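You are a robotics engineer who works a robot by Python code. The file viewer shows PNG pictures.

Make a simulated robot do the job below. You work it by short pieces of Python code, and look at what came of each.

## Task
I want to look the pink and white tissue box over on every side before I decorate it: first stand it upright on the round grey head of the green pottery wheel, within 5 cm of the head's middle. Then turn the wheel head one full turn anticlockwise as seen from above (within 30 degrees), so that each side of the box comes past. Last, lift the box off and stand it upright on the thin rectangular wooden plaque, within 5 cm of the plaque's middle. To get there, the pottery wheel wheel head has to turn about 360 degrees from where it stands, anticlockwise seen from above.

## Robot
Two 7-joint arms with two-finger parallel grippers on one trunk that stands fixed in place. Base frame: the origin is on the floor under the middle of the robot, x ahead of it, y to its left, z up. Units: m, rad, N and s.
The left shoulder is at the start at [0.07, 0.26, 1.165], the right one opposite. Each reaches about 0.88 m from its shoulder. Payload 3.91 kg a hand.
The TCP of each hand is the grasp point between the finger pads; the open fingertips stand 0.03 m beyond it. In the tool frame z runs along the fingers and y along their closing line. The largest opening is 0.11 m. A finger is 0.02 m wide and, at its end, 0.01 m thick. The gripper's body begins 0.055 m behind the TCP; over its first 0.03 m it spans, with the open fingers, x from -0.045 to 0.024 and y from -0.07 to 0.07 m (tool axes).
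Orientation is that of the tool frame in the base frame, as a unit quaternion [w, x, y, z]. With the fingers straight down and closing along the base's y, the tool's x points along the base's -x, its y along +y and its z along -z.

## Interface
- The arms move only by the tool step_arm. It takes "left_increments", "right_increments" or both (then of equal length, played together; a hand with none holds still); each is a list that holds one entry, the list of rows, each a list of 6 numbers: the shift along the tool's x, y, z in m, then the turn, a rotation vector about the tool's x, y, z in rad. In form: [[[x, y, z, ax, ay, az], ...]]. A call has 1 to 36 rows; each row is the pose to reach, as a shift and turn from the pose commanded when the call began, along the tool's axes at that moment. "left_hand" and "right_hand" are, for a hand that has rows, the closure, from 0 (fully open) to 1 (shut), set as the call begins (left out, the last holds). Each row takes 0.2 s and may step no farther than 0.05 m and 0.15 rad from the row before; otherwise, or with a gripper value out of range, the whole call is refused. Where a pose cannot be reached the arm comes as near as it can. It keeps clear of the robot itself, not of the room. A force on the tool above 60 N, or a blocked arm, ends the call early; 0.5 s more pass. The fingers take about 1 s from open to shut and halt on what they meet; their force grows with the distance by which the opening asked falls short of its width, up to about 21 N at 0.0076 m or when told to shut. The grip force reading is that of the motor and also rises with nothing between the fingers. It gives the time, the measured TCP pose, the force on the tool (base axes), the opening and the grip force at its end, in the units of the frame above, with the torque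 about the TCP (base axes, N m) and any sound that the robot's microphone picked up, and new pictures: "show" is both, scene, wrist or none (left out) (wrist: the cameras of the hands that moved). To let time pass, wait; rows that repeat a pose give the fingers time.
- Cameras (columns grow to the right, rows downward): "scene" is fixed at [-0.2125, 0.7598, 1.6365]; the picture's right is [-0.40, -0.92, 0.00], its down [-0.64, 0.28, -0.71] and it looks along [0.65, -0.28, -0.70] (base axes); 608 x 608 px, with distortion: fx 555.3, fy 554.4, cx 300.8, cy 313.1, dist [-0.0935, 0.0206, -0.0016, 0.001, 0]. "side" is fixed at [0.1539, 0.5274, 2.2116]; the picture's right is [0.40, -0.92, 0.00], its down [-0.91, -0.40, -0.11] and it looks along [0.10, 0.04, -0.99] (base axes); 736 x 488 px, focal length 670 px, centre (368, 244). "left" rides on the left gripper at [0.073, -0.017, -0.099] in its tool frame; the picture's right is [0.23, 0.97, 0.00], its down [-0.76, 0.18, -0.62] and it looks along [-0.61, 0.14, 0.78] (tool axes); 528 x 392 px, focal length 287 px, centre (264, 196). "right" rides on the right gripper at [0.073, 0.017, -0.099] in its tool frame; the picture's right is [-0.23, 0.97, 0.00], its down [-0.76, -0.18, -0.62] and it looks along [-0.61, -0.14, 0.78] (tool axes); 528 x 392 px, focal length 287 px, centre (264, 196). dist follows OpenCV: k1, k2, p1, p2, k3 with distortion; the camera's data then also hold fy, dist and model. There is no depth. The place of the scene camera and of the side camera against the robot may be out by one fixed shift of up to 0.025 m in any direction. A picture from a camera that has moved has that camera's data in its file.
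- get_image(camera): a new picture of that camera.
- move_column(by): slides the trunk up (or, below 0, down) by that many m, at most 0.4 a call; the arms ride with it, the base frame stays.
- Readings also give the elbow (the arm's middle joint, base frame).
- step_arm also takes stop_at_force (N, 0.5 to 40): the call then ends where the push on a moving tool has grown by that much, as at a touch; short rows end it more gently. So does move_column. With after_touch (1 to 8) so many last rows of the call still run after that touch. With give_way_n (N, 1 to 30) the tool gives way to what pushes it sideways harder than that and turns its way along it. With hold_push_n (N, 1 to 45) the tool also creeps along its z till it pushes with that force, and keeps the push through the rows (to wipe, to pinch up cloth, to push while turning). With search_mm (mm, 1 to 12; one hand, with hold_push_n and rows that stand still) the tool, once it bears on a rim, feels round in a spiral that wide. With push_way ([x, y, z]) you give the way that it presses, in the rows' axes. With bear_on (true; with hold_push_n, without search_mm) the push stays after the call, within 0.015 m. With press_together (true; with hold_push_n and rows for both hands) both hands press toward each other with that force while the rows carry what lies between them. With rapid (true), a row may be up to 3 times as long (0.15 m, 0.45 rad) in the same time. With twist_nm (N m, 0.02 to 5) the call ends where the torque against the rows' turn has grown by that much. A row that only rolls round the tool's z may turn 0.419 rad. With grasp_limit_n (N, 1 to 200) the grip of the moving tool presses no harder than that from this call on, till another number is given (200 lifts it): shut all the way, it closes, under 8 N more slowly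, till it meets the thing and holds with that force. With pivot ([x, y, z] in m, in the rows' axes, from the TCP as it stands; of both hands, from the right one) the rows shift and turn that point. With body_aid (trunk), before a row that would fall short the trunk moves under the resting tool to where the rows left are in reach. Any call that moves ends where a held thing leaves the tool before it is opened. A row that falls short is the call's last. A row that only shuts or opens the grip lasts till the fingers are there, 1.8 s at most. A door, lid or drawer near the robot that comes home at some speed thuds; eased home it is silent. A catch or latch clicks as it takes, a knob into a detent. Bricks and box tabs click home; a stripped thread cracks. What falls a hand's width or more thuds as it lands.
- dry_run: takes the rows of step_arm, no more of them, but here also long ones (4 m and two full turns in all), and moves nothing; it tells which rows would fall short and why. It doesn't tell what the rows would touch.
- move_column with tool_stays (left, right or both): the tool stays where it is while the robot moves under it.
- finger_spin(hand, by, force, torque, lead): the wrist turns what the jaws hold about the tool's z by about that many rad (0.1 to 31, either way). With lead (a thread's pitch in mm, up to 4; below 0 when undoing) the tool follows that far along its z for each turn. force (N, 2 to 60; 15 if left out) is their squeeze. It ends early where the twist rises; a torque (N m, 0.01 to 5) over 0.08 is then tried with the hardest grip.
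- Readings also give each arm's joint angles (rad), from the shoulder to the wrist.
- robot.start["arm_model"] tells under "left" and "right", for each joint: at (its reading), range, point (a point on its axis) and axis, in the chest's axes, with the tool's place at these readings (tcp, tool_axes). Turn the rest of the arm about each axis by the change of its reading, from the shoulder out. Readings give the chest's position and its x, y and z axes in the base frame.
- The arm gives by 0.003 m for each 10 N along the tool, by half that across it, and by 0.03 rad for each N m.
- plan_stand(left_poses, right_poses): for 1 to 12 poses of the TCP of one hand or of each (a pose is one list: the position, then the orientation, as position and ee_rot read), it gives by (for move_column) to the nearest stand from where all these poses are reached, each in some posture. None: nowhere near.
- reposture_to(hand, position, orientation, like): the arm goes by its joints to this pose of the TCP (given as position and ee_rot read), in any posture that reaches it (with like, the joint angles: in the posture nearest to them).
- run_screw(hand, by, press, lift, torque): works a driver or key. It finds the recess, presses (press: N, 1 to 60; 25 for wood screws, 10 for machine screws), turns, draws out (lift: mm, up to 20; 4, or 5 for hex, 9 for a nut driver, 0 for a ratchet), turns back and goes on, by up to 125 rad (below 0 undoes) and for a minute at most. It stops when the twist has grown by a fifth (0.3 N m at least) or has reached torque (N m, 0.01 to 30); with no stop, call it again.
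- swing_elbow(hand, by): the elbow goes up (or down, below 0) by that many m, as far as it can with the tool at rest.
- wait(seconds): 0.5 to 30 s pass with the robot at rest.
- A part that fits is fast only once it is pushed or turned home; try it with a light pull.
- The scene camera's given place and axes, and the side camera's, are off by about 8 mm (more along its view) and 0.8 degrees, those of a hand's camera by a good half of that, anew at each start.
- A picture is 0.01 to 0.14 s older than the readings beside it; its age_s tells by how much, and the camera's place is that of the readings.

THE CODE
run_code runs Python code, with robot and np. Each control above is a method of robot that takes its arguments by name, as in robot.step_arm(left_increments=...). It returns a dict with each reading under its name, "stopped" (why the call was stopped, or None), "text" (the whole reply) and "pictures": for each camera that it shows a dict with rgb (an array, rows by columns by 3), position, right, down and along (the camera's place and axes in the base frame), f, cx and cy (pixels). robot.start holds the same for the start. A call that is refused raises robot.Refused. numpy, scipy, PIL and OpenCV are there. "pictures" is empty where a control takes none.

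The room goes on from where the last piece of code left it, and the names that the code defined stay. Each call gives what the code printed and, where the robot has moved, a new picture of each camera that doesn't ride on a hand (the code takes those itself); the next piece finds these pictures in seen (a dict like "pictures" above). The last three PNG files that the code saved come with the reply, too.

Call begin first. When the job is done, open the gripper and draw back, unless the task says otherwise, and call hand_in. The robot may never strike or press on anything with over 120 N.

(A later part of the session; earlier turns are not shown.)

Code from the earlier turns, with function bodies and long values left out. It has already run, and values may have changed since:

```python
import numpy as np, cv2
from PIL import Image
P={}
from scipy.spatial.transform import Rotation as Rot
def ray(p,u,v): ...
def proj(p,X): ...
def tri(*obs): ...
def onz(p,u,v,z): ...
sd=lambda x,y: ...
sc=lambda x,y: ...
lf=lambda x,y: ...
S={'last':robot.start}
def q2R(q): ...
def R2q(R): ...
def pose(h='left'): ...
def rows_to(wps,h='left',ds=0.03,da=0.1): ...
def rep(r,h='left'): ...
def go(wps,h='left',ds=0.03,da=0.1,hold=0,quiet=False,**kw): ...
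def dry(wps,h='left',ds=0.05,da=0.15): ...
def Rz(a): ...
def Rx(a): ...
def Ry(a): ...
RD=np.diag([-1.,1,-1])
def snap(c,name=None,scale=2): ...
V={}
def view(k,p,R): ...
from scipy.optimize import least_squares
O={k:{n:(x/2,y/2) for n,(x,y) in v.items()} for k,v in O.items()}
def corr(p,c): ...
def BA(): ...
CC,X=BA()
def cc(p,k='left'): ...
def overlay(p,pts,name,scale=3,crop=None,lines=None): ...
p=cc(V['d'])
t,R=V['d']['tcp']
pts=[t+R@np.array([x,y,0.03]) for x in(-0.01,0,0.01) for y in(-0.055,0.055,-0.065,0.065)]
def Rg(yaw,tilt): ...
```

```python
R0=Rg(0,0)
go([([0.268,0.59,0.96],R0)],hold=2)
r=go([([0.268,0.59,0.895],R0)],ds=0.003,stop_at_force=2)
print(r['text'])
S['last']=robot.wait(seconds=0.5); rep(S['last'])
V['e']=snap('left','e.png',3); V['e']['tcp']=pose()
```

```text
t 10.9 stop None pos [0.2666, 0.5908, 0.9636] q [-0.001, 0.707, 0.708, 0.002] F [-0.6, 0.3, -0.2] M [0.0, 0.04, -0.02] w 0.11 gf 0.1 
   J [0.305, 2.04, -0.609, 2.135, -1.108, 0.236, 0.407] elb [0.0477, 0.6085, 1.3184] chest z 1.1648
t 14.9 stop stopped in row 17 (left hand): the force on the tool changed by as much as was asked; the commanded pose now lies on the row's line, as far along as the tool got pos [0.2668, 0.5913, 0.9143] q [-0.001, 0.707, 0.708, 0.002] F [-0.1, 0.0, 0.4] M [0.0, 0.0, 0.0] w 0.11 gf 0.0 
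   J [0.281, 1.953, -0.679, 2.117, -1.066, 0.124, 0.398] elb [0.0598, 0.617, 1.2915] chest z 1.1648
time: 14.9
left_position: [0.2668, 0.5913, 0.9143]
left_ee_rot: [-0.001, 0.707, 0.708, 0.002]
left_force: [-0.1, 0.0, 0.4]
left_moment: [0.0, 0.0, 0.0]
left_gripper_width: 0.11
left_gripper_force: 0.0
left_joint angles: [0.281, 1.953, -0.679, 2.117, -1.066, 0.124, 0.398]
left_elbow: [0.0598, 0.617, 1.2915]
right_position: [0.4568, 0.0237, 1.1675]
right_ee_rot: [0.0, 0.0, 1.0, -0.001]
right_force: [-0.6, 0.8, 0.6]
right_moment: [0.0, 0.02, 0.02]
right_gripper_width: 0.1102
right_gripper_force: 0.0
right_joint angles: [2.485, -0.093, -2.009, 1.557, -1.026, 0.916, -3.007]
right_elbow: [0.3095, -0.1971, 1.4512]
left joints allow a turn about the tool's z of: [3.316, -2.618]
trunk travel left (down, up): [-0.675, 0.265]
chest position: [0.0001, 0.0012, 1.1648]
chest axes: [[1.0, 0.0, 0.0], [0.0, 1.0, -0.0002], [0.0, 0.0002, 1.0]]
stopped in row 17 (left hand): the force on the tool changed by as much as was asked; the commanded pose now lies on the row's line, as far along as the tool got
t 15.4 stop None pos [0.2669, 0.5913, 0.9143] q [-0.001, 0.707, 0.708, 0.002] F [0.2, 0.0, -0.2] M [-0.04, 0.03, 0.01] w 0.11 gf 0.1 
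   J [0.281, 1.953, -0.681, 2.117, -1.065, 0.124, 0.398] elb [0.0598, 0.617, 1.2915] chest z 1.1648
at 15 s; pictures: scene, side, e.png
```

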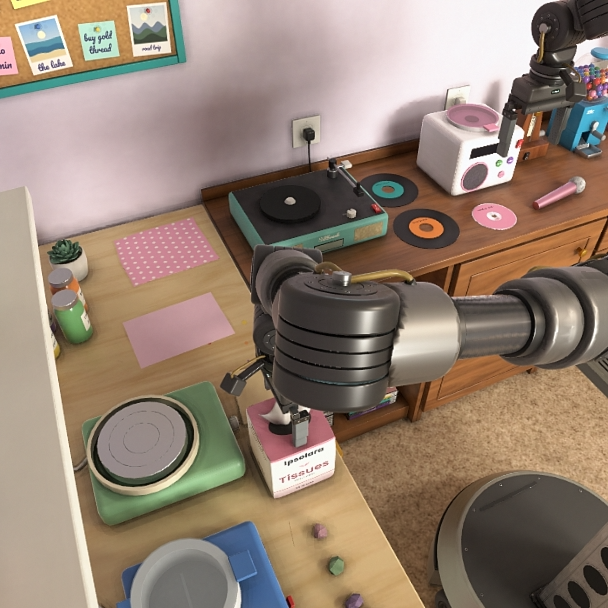

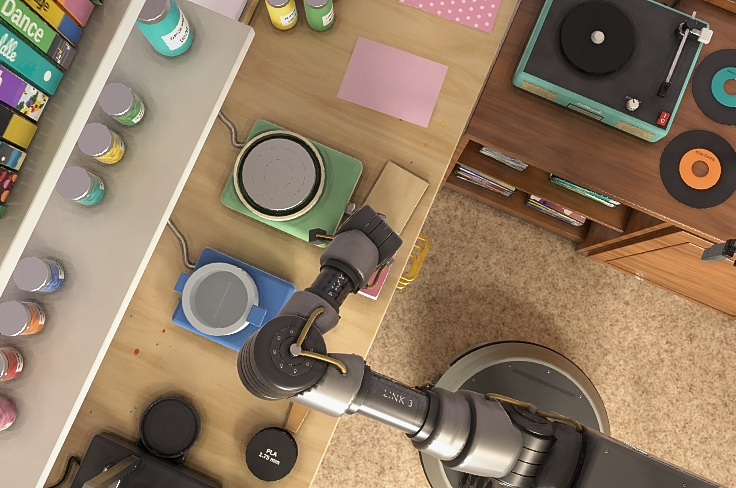

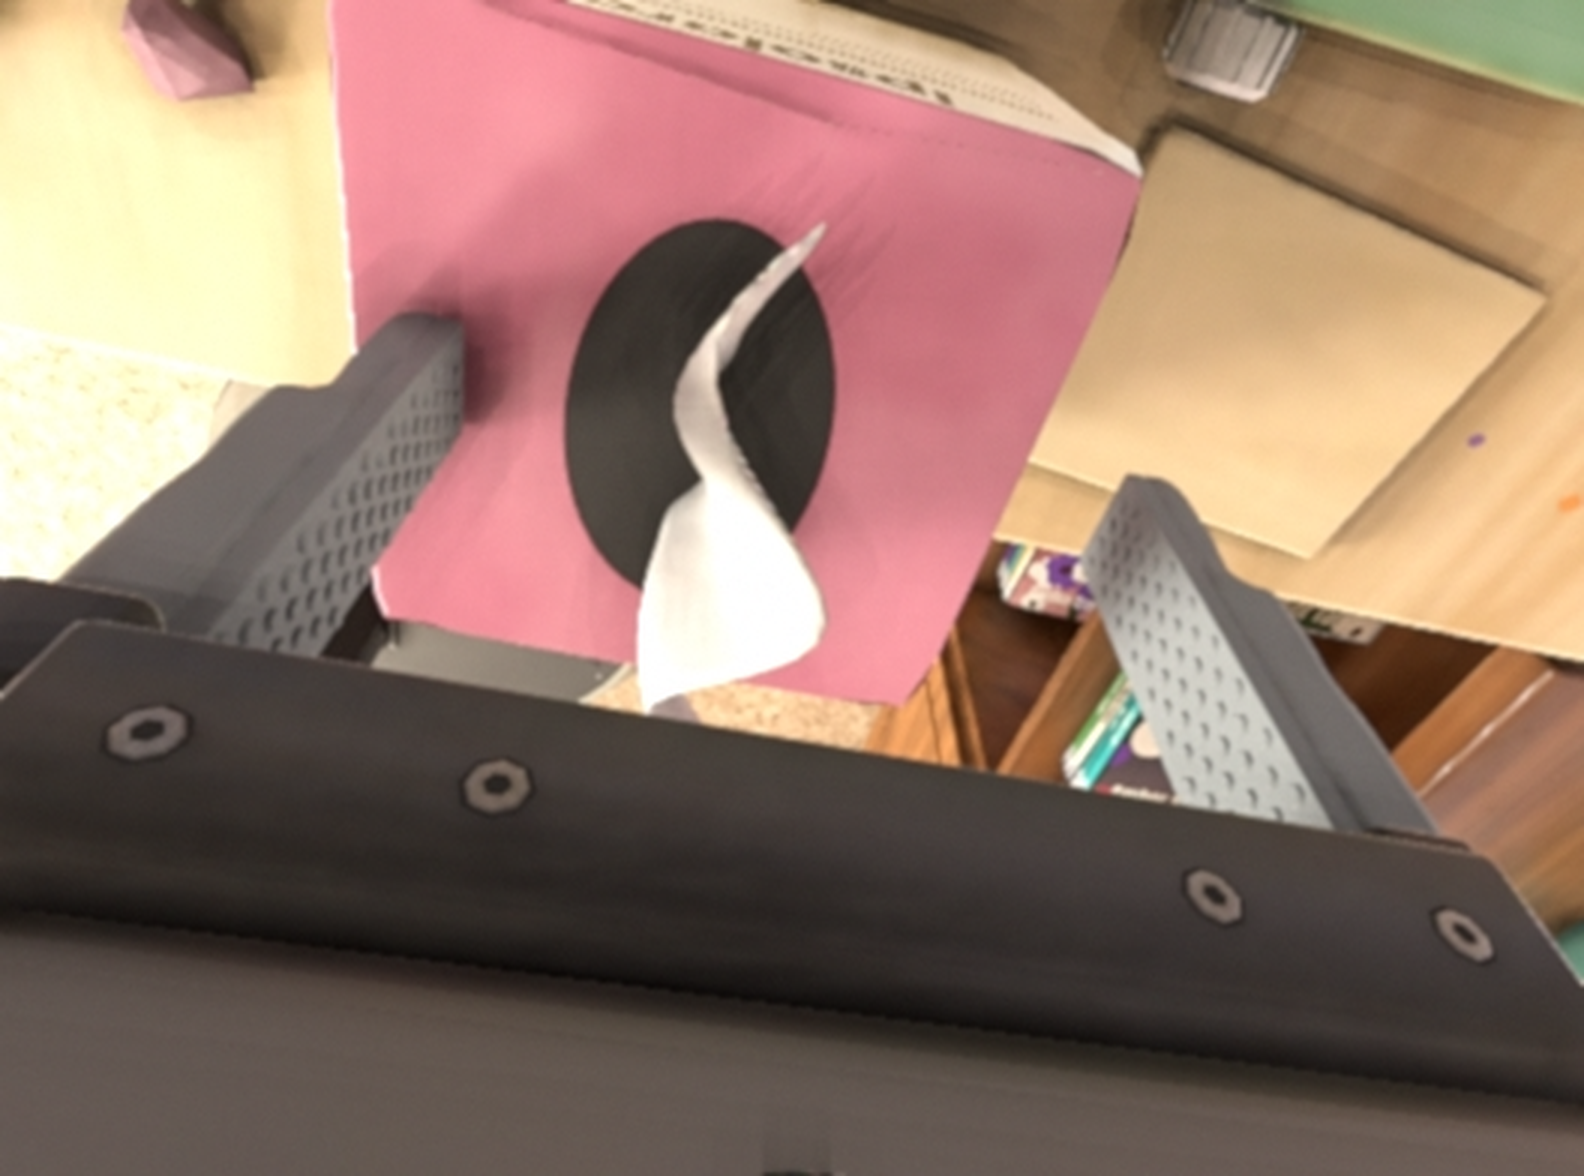

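```python
p=cc(V['e']); t,R=V['e']['tcp']
for n,pts in dict(L=[(331,60),(343,230),(355,340),(374,575)],Rr=[(1130,228),(1085,335),(1030,462),(975,580),(945,640)],fl=[(463,322),(464,425)],fr=[(1128,476),(1081,562)],top=[(600,8),(900,95),(1080,145)],bot=[(450,630),(600,660),(800,690)]).items():
    print(n,[onz(p,x/3,y/3,0.8838)[:2] for x,y in pts])
print(t)
go([([0.267,0.591,0.93],R0)],hold=1)
```

```text
L [array([0.1952, 0.633 ]), array([0.1949, 0.6107]), array([0.1953, 0.5934]), array([0.1953, 0.5444])]
Rr [array([0.3077, 0.6381]), array([0.3084, 0.6216]), array([0.3091, 0.598 ]), array([0.3092, 0.571 ]), array([0.3089, 0.5548])]
fl [array([0.2122, 0.6005]), array([0.2124, 0.582 ])]
fr [array([0.3271, 0.5995]), array([0.3273, 0.5799])]
top [array([0.2293, 0.647 ]), array([0.2696, 0.6466]), array([0.2958, 0.6466])]
bot [array([0.2096, 0.5333]), array([0.2403, 0.5322]), array([0.2834, 0.5336])]
[0.2669 0.5913 0.9143]
t 16.4 stop None pos [0.2678, 0.5898, 0.9308] q [0.001, 0.707, 0.707, -0.002] F [0.9, 0.2, -0.2] M [-0.01, -0.04, 0.01] w 0.11 gf 0.1 
   J [0.288, 1.977, -0.653, 2.124, -1.084, 0.168, 0.403] elb [0.0557, 0.613, 1.2957] chest z 1.1648
at 16 s; pictures: scene, side
```

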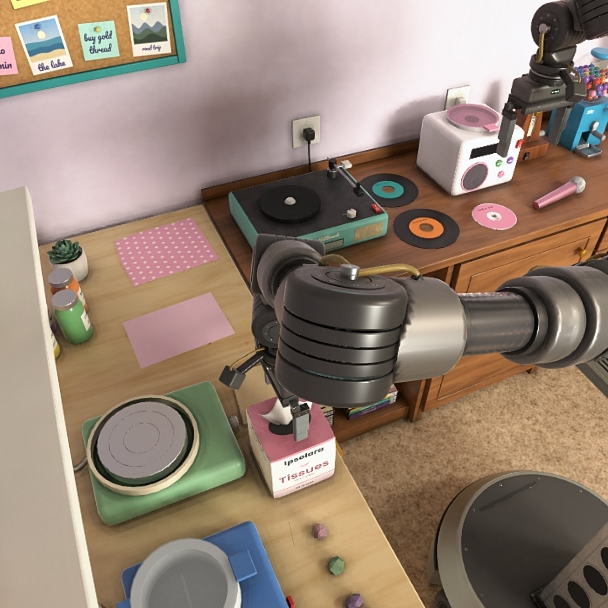

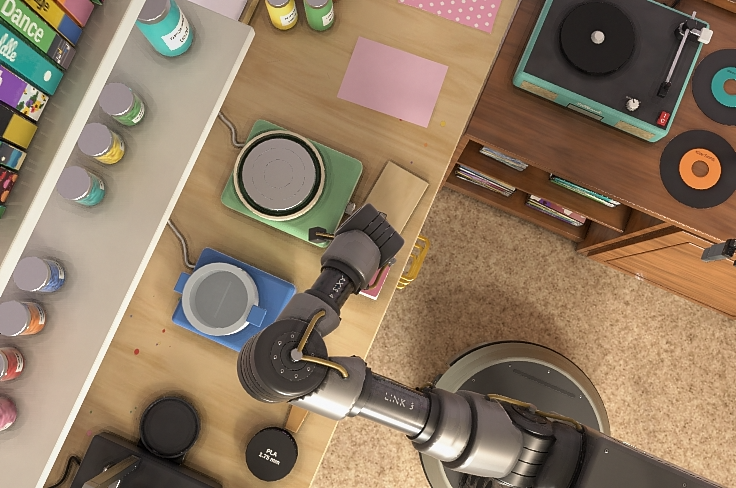

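```python
sdc=cc(P['side'],'side'); scc=cc(P['scene'],'scene')
Xs,e=tri((sdc,253,27),(scc,27,187)); print('shelf',Xs,e,onz(sdc,43,488,Xs[2]),onz(scc,97,608,Xs[2]))
print('tissue',tri((cc(V['d']),284,138),(cc(V['c']),242.5,206),(cc(V['a']),267.5,159.5),(cc(V['e']),824/3,620/3)))
print('tissue tip',tri((cc(V['d']),285,76),(cc(V['c']),286,171),(cc(V['a']),310,151),(cc(V['e']),826/3,224/3)))
AM=robot.start['arm_model']['left']
def fk(J,chest):
    Rm=np.eye(3);t=np.zeros(3);pts=[]
    for j in range(7):
        p=np.array(AM['point'][j]);a=np.array(AM['axis'][j]);a=a/np.linalg.norm(a)
        pts.append(Rm@p+t)
        Rj=Rot.from_rotvec(a*(J[j]-AM['at'][j])).as_matrix()
        t=Rm@(p-Rj@p)+t; Rm=Rm@Rj
    pts.append(Rm@np.array(AM['tcp'])+t)
    return np.array(pts)+np.array(chest),Rm@np.array(AM['tool_axes']).T
def arm(): 
    r=S['last']; return fk(r['left_joint angles'],r['chest position'])[0]
print(arm())
dry([([0.26,0.62,0.99],Rg(0,15)),([0.32,0.72,0.98],Rg(0,30)),([0.349,0.821,0.98],Rg(0,30))])
go([([0.26,0.61,0.99],Rg(0,10)),([0.33,0.74,0.98],Rg(0,30))],hold=2)
S['last']=robot.wait(seconds=0.5)
print(arm())
V['f']=snap('left','f.png',3); V['f']['tcp']=pose()
```

```text
shelf [0.4729 0.8537 1.2645] [0.001 0.001] [-0.2283  0.8475  1.2645] [-0.0685  0.8509  1.2645]
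tissue (array([0.27  , 0.5961, 0.9353]), array([0.0017, 0.0031, 0.0011, 0.0011]))
tissue tip (array([0.2597, 0.6374, 0.9207]), array([0.0006, 0.0012, 0.0013, 0.0011]))
[[0.0701 0.1889 1.1649]
 [0.0701 0.2613 1.1649]
 [0.0573 0.3655 1.2079]
 [0.0562 0.6163 1.2988]
 [0.2635 0.5799 1.1965]
 [0.2683 0.5912 1.1199]
 [0.2681 0.5909 1.0649]
 [0.2676 0.59   0.9299]]
every row is in reach
t 19.0 stop None pos [0.33, 0.7413, 0.9801] q [-0.184, 0.684, 0.682, 0.182] F [0.3, 0.8, -0.9] M [0.0, -0.01, -0.01] w 0.11 gf 0.2 
   J [-0.147, 2.025, -0.291, 1.78, -1.176, -0.155, 0.257] elb [0.1249, 0.6027, 1.3184] chest z 1.1648
[[0.0701 0.1888 1.1649]
 [0.0701 0.2612 1.1649]
 [0.0774 0.3632 1.2142]
 [0.1227 0.6051 1.317 ]
 [0.3338 0.6184 1.217 ]
 [0.3307 0.6466 1.1448]
 [0.3305 0.674  1.0971]
 [0.3303 0.7414 0.9802]]
at 20 s; pictures: scene, side, f.png
```

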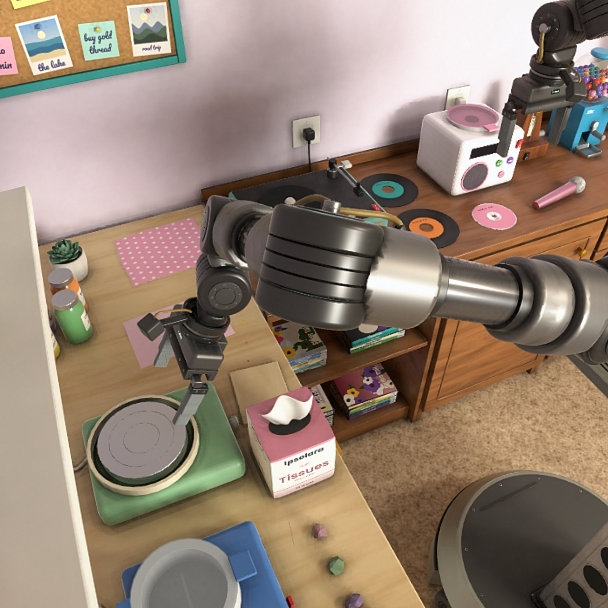

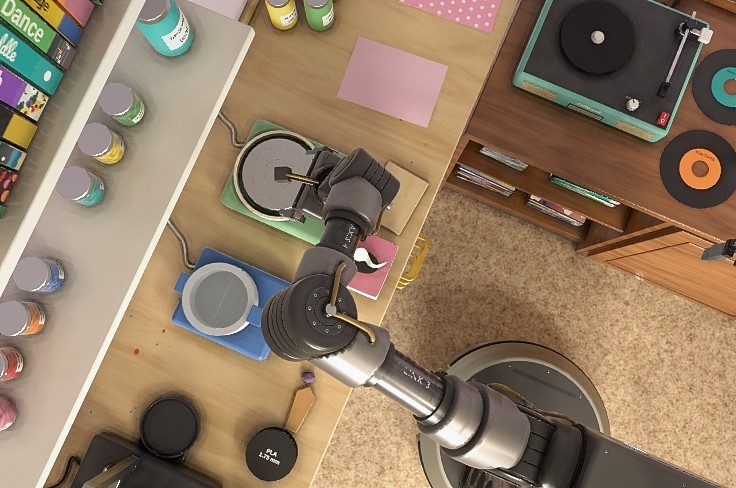

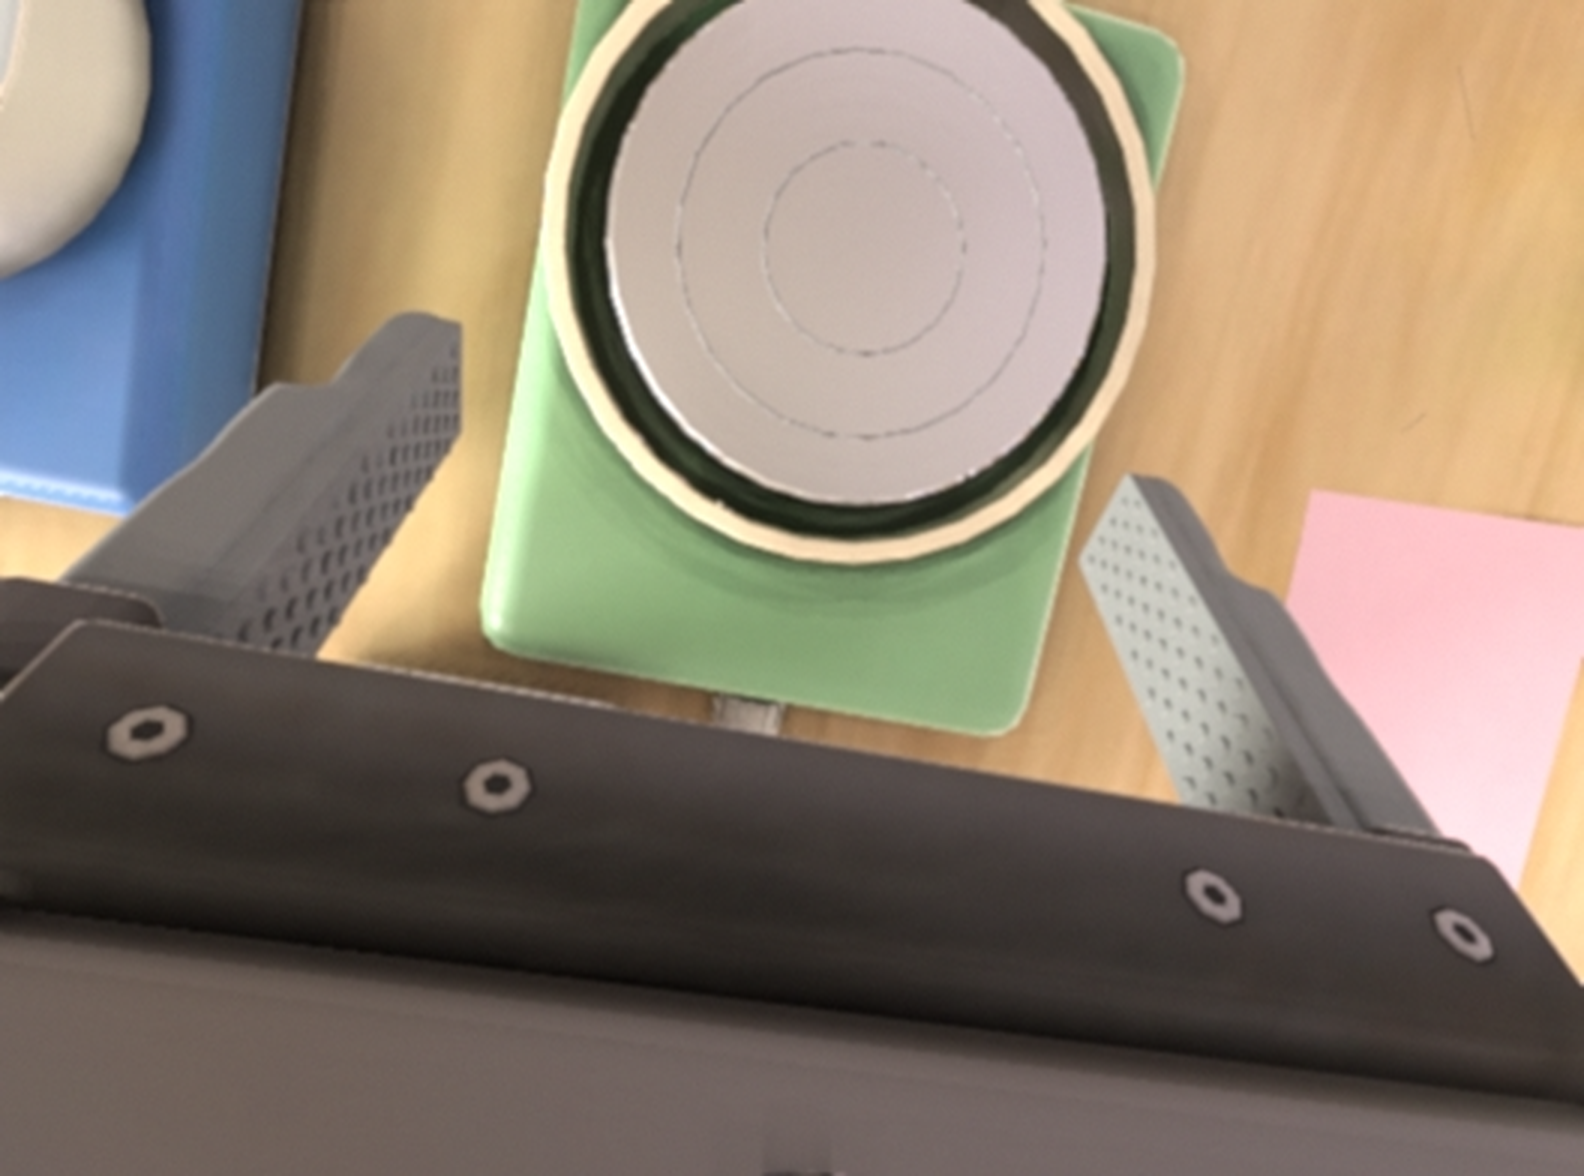

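```python
view('g',[0.349,0.80,0.98],Rg(0,30))
print(arm())
O['f']={'W':(864/3,250/3),'pap':(1311/3,490/3)}
O['e']={n:(x/3,y/3) for n,(x,y) in dict(T3=(1142,172),T4=(905,703),T1=(384,617),PL1=(1309,558),PL2=(1547,294),PL3=(1172,124),pu=(1476,440),orr=(1569,503)).items()}
O['d'].pop('B3')
CC,X=BA()
for n in X: print(n,X[n])
```

```text
t 20.8 stop None pos [0.3488, 0.8, 0.982] q [-0.186, 0.683, 0.682, 0.184] F [-1.9, -0.3, -0.4] M [0.01, 0.03, -0.02] w 0.11 gf 0.1 
   J [-0.284, 2.005, -0.225, 1.503, -1.096, -0.079, 0.056] elb [0.1413, 0.6068, 1.3018] chest z 1.1648
[[0.07   0.1887 1.1649]
 [0.07   0.2611 1.1649]
 [0.0833 0.364  1.2108]
 [0.1418 0.6072 1.3035]
 [0.349  0.6709 1.2152]
 [0.3486 0.7046 1.1453]
 [0.3485 0.7324 1.0979]
 [0.3485 0.8007 0.9814]]
rms 16.01870689404147 [[-0.0011  0.0018 -0.0011 -0.0018 -0.0018 -0.0076]
 [-0.0056 -0.005   0.0146 -0.     -0.0007  0.0031]
 [-0.009   0.0063 -0.0071 -0.0066 -0.003   0.0053]]
B1 [0.1955 0.5348 0.7649]
B2 [0.1962 0.6446 0.765 ]
PL1 [0.4708 0.5276 0.7697]
PL2 [0.4811 0.6265 0.7704]
PL3 [0.3561 0.6414 0.7666]
PL4 [0.3429 0.5426 0.7691]
T1 [0.197  0.5358 0.8871]
T2 [0.1962 0.6443 0.8854]
T3 [0.3049 0.6449 0.8866]
T4 [0.306  0.5344 0.8847]
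W [0.3514 0.8211 0.8386]
orr [0.5467 0.5672 0.7661]
pap [0.5886 0.5805 0.7594]
pu [0.4997 0.5801 0.7646]
ye [0.6059 0.5507 0.766 ]
at 21 s; pictures: scene, side, g.png
```

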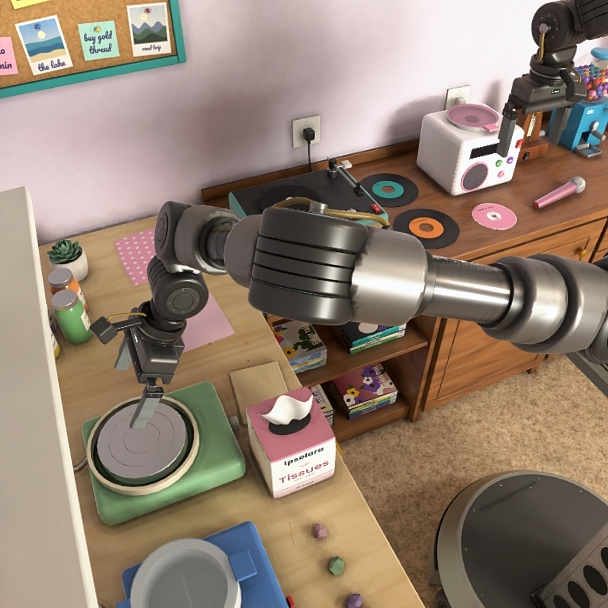

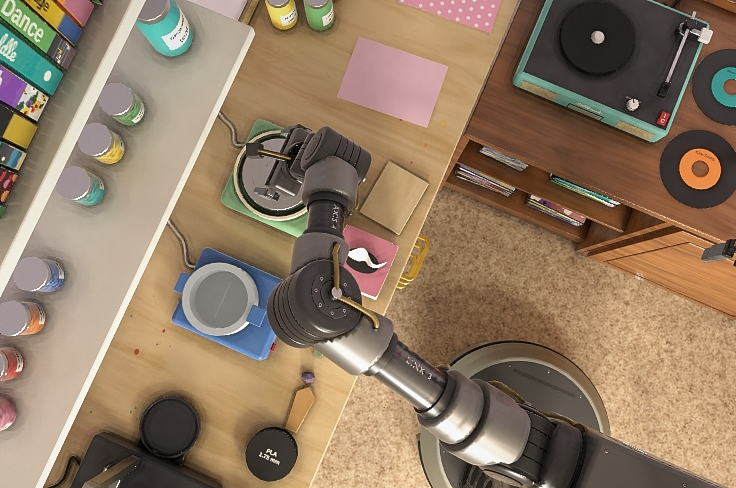

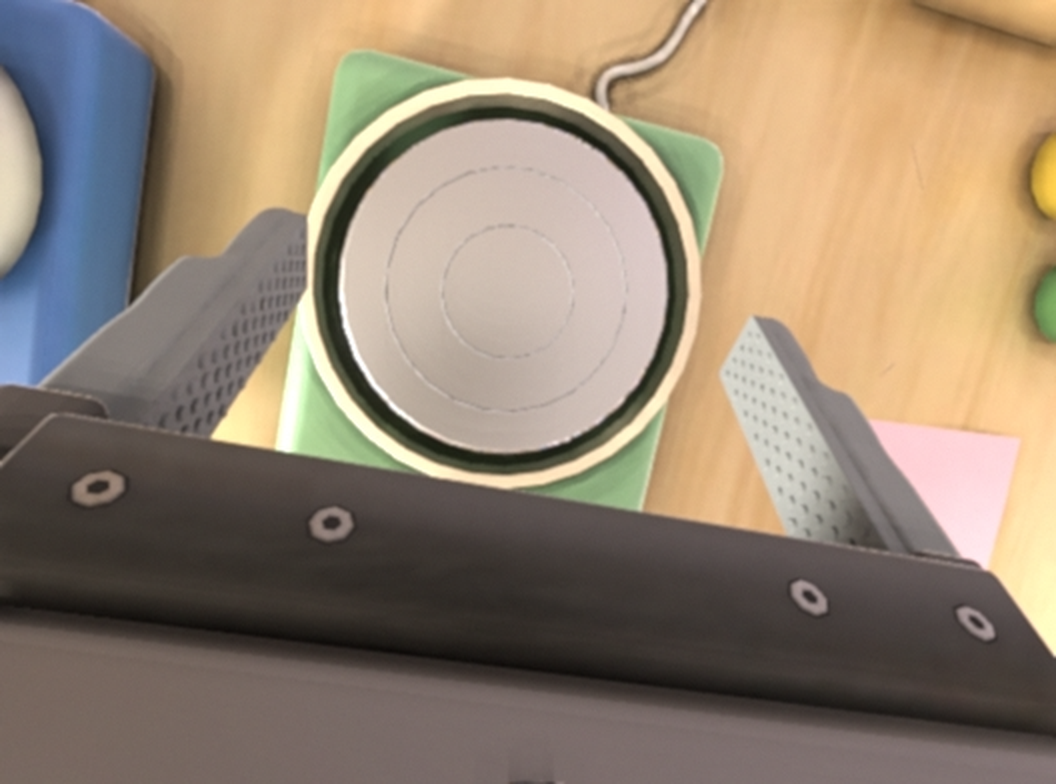

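```python
O['f'].pop('pap'); O['g']={'W':(508.5/2,292/2)}
CC,X=BA()
for n in X: print(n,X[n])
sdc=cc(P['side'],'side'); scc=cc(P['scene'],'scene')
def fitcirc(obs,z0=0.84):
    def res(x): return [np.linalg.norm(onz(p,u,v,x[2])[:2]-x[:2])-x[3] for p,u,v in obs]
    s=least_squares(res,[0.35,0.82,z0,0.08]); return s.x,np.abs(s.fun).max()
g=cc(V['g']);c=cc(V['c']);f=cc(V['f'])
head=[(g,x/2,y/2) for x,y in [(340,280),(668,290),(500,118),(510,452)]]+[(c,x/2,y/2) for x,y in [(795,300),(1010,140),(880,397),(900,172),(1000,367)]]+[(scc,*sc(x,y)[1:]) for x,y in [(149,460),(505,410),(360,286),(295,593)]]+[(sdc,*sd(x,y)[1:]) for x,y in [(250,375),(541,375),(394,234),(394,520)]]
print('head',fitcirc(head))
pan=[(g,x/2,y/2) for x,y in [(325,270),(686,290),(505,94),(510,472)]]+[(c,x/2,y/2) for x,y in [(1005,110),(772,300),(880,148)]]+[(scc,*sc(x,y)[1:]) for x,y in [(123,475),(537,410),(360,272),(290,629)]]+[(sdc,*sd(x,y)[1:]) for x,y in [(229,380),(565,380),(397,214),(397,546)]]
print('pan inner top',fitcirc(pan))
```

```text
rms 0.8146042738405452 [[-0.0011  0.0006  0.0009 -0.0013 -0.0015 -0.0088]
 [-0.0067 -0.0067  0.0179 -0.0017  0.0001  0.0014]
 [-0.0093  0.0082 -0.0048 -0.0064 -0.0026  0.0056]]
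B1 [0.1957 0.5348 0.7628]
B2 [0.1962 0.6445 0.7632]
PL1 [0.4707 0.5278 0.7675]
PL2 [0.4808 0.6266 0.7682]
PL3 [0.356  0.6413 0.7643]
PL4 [0.3429 0.5426 0.7667]
T1 [0.1972 0.5358 0.8849]
T2 [0.1962 0.6442 0.8833]
T3 [0.3048 0.6448 0.8846]
T4 [0.306  0.5345 0.8826]
W [0.3496 0.8206 0.8391]
orr [0.5464 0.5674 0.7639]
pap [0.5844 0.5796 0.7627]
pu [0.4994 0.5803 0.7625]
ye [0.6056 0.551  0.7638]
head (array([0.3494, 0.8191, 0.8417, 0.075 ]), np.float64(0.0036217363062078234))
pan inner top (array([0.3511, 0.8198, 0.83  , 0.0869]), np.float64(0.0020385246002260493))
at 21 s; pictures: none, as the robot has not moved
```

```python
RG=Rg(0,25)
go([([0.27,0.65,1.0],RG),([0.2505,0.585,0.97],RG)],hold=1)
go([([0.2505,0.580,0.920],RG)],ds=0.008,hold=2)
S['last']=robot.wait(seconds=0.5); rep(S['last'])
V['h']=snap('left','h.png',3); V['h']['tcp']=pose()
```

```text
t 23.5 stop None pos [0.251, 0.5841, 0.9673] q [-0.154, 0.69, 0.69, 0.153] F [0.6, 0.1, -0.1] M [0.0, 0.02, 0.0] w 0.11 gf 0.1 
   J [-0.073, 2.14, -0.346, 2.454, -1.201, -0.227, 0.853] elb [0.1113, 0.5876, 1.3578] chest z 1.1648
t 25.2 stop None pos [0.2484, 0.5782, 0.9203] q [-0.15, 0.691, 0.691, 0.153] F [0.1, 0.6, 0.7] M [0.01, 0.02, 0.02] w 0.11 gf 0.1 
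   J [-0.223, 2.039, -0.305, 2.443, -1.203, -0.367, 0.899] elb [0.1335, 0.601, 1.3167] chest z 1.1647
t 25.7 stop None pos [0.2484, 0.5782, 0.9205] q [-0.149, 0.69, 0.691, 0.153] F [1.0, 0.2, 0.0] M [0.0, -0.02, 0.03] w 0.11 gf 0.1 
   J [-0.222, 2.039, -0.305, 2.443, -1.203, -0.367, 0.897] elb [0.1335, 0.601, 1.3167] chest z 1.1655
at 26 s; pictures: scene, side, h.png
```

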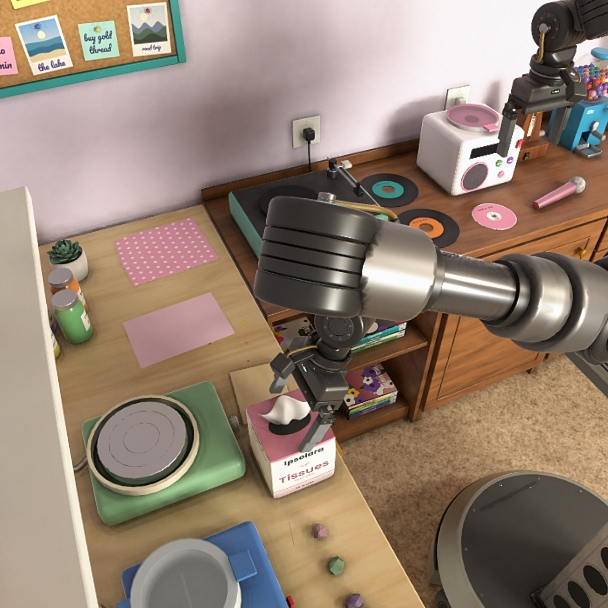

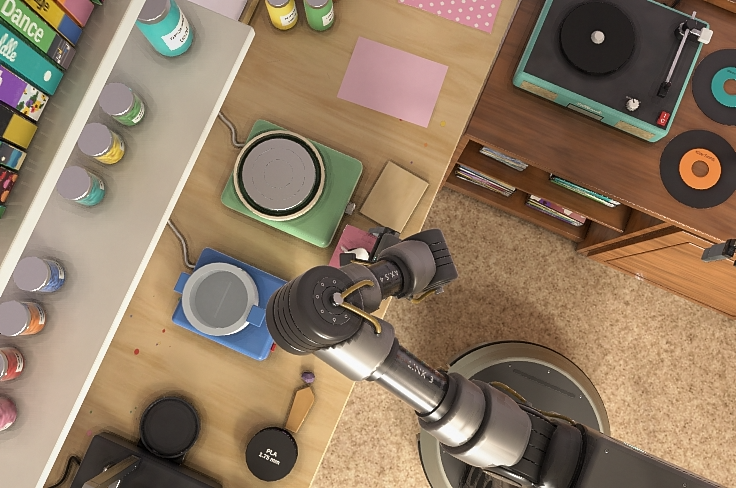

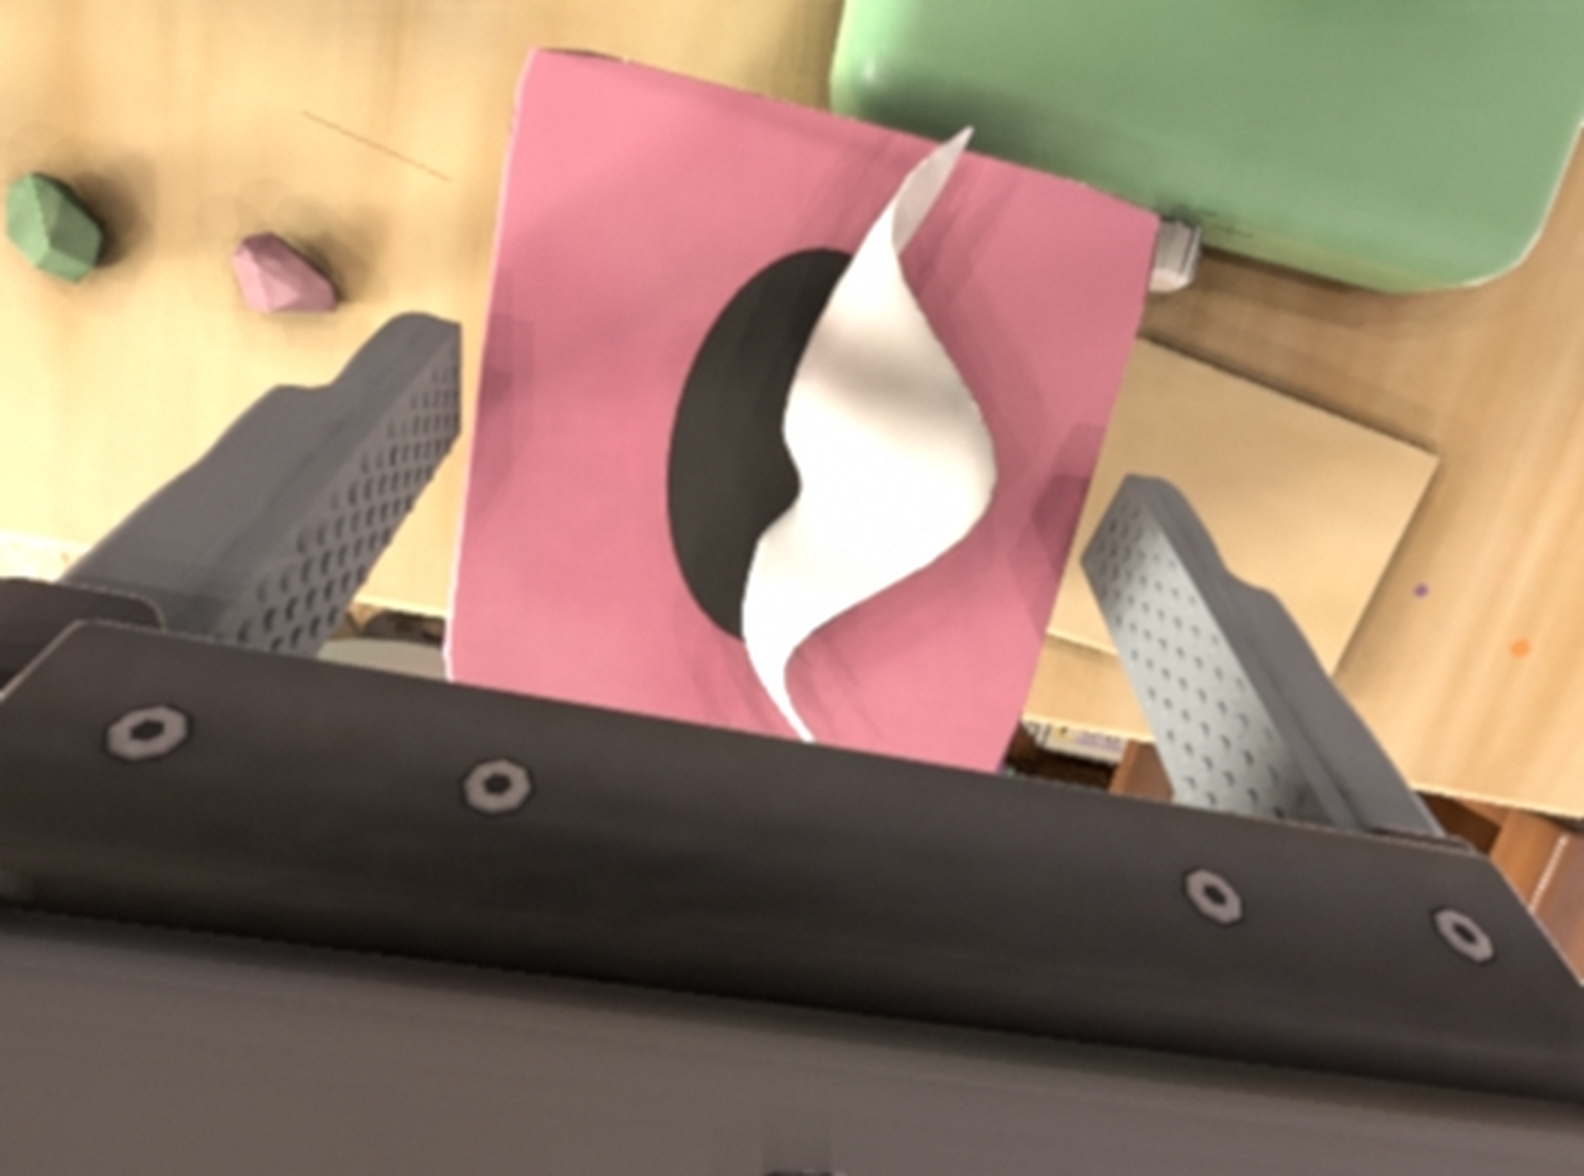

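```python
def dmove(d,n,h='left',hold=0,rot=None,quiet=False,**kw):
    p0,R0=pose(h); d=R0.T@np.array(d,float); rv=R0.T@np.array(rot if rot is not None else [0,0,0],float)
    rows=[[float(v) for v in np.r_[d*i/n,rv*i/n]] for i in range(1,n+1)]; rows+=[rows[-1]]*hold
    r=robot.step_arm(**{h+'_increments':[rows]},**kw); S['last']=r
    if not quiet: rep(r,h)
    return r
r=dmove([0,0,-0.012],12,stop_at_force=2)
S['last']=robot.wait(seconds=0.5); rep(S['last'])
V['i']=snap('left','i.png',3)
```

```text
t 27.5 stop stopped in row 7 (left hand): the force on the tool changed by as much as was asked; the commanded pose now lies on the row's line, as far along as the tool got pos [0.2496, 0.5801, 0.9158] q [-0.149, 0.691, 0.691, 0.153] F [-0.3, -0.3, 0.3] M [0.01, 0.04, -0.02] w 0.11 gf 0.1 
   J [-0.241, 2.032, -0.295, 2.435, -1.204, -0.374, 0.897] elb [0.1356, 0.6036, 1.3152] chest z 1.1655
t 28.1 stop None pos [0.2496, 0.5801, 0.9158] q [-0.149, 0.691, 0.691, 0.153] F [-0.5, 1.4, 1.0] M [0.03, 0.05, 0.03] w 0.11 gf 0.1 
   J [-0.241, 2.032, -0.295, 2.435, -1.204, -0.374, 0.897] elb [0.1356, 0.6036, 1.3152] chest z 1.1655
at 28 s; pictures: scene, side, i.png
```

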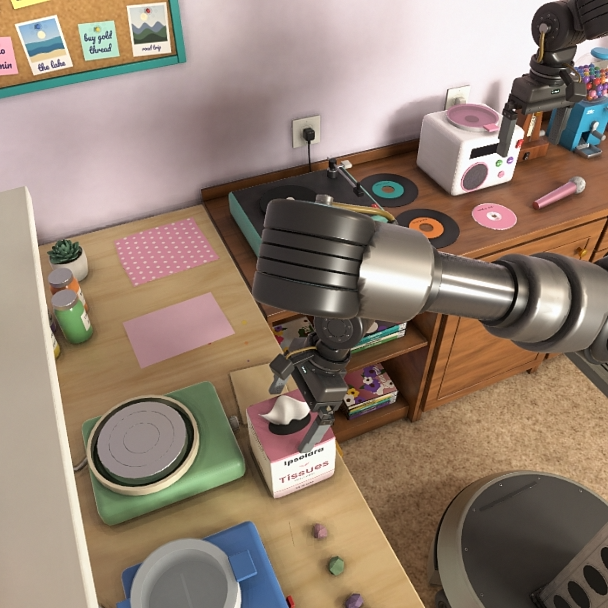

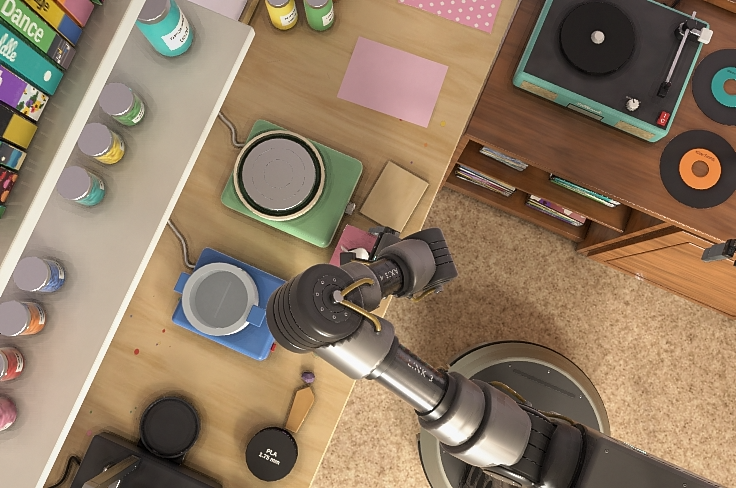

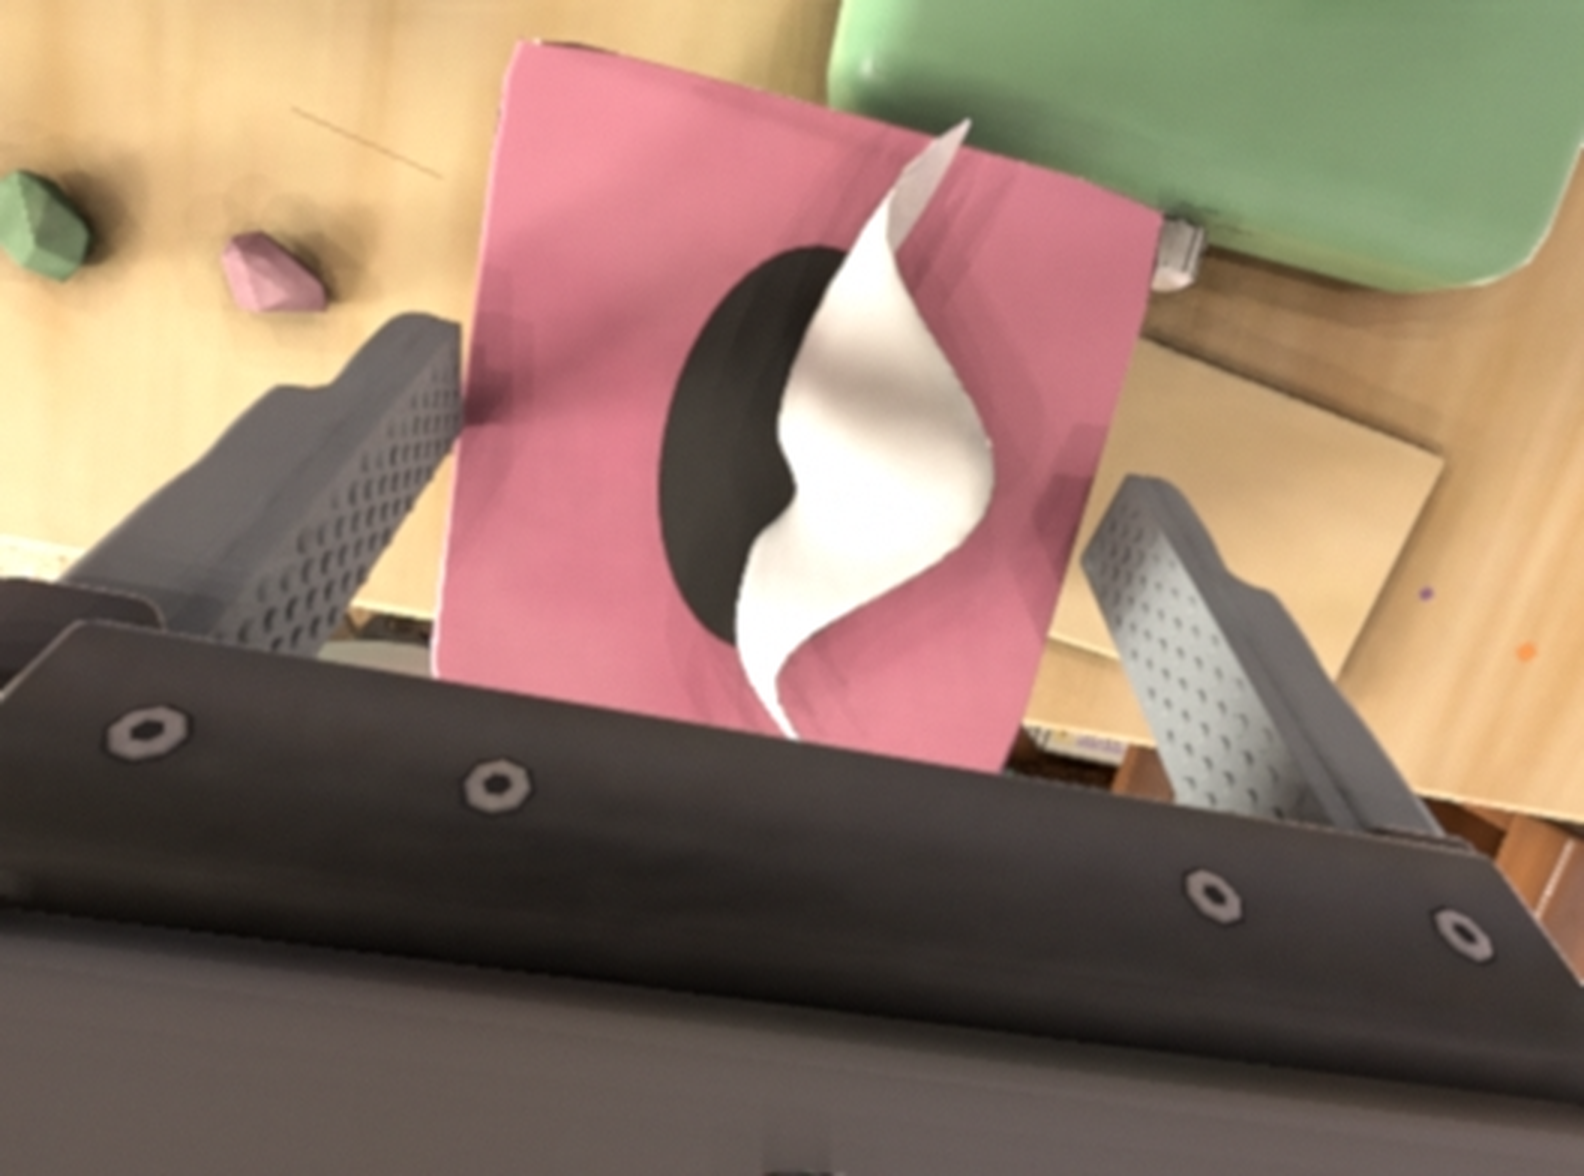

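```python
dmove([-0.0016,0,0.002],2,hold=1)
r=dmove([0,0,-0.012],12,stop_at_force=2)
S['last']=robot.wait(seconds=0.5); rep(S['last'])
V['i']=snap('left','i.png',3)
```

```text
t 28.8 stop None pos [0.2495, 0.5783, 0.9193] q [-0.149, 0.69, 0.691, 0.153] F [0.7, 0.3, 0.7] M [-0.02, 0.0, -0.01] w 0.11 gf 0.1 
   J [-0.227, 2.035, -0.305, 2.442, -1.204, -0.372, 0.897] elb [0.1357, 0.6037, 1.3168] chest z 1.1655
t 30.0 stop stopped in row 4 (left hand): the force on the tool changed by as much as was asked; the commanded pose now lies on the row's line, as far along as the tool got pos [0.2493, 0.578, 0.9161] q [-0.15, 0.691, 0.691, 0.152] F [-0.2, -0.6, 0.8] M [-0.03, 0.01, 0.02] w 0.11 gf 0.1 
   J [-0.241, 2.032, -0.297, 2.442, -1.204, -0.377, 0.904] elb [0.138, 0.6031, 1.3153] chest z 1.1655
t 30.5 stop None pos [0.2493, 0.578, 0.9161] q [-0.15, 0.691, 0.691, 0.152] F [0.2, -0.4, 0.3] M [-0.03, 0.08, -0.02] w 0.11 gf 0.0 
   J [-0.241, 2.032, -0.297, 2.442, -1.204, -0.377, 0.904] elb [0.138, 0.6031, 1.3153] chest z 1.1655
at 31 s; pictures: scene, side, i.png
```

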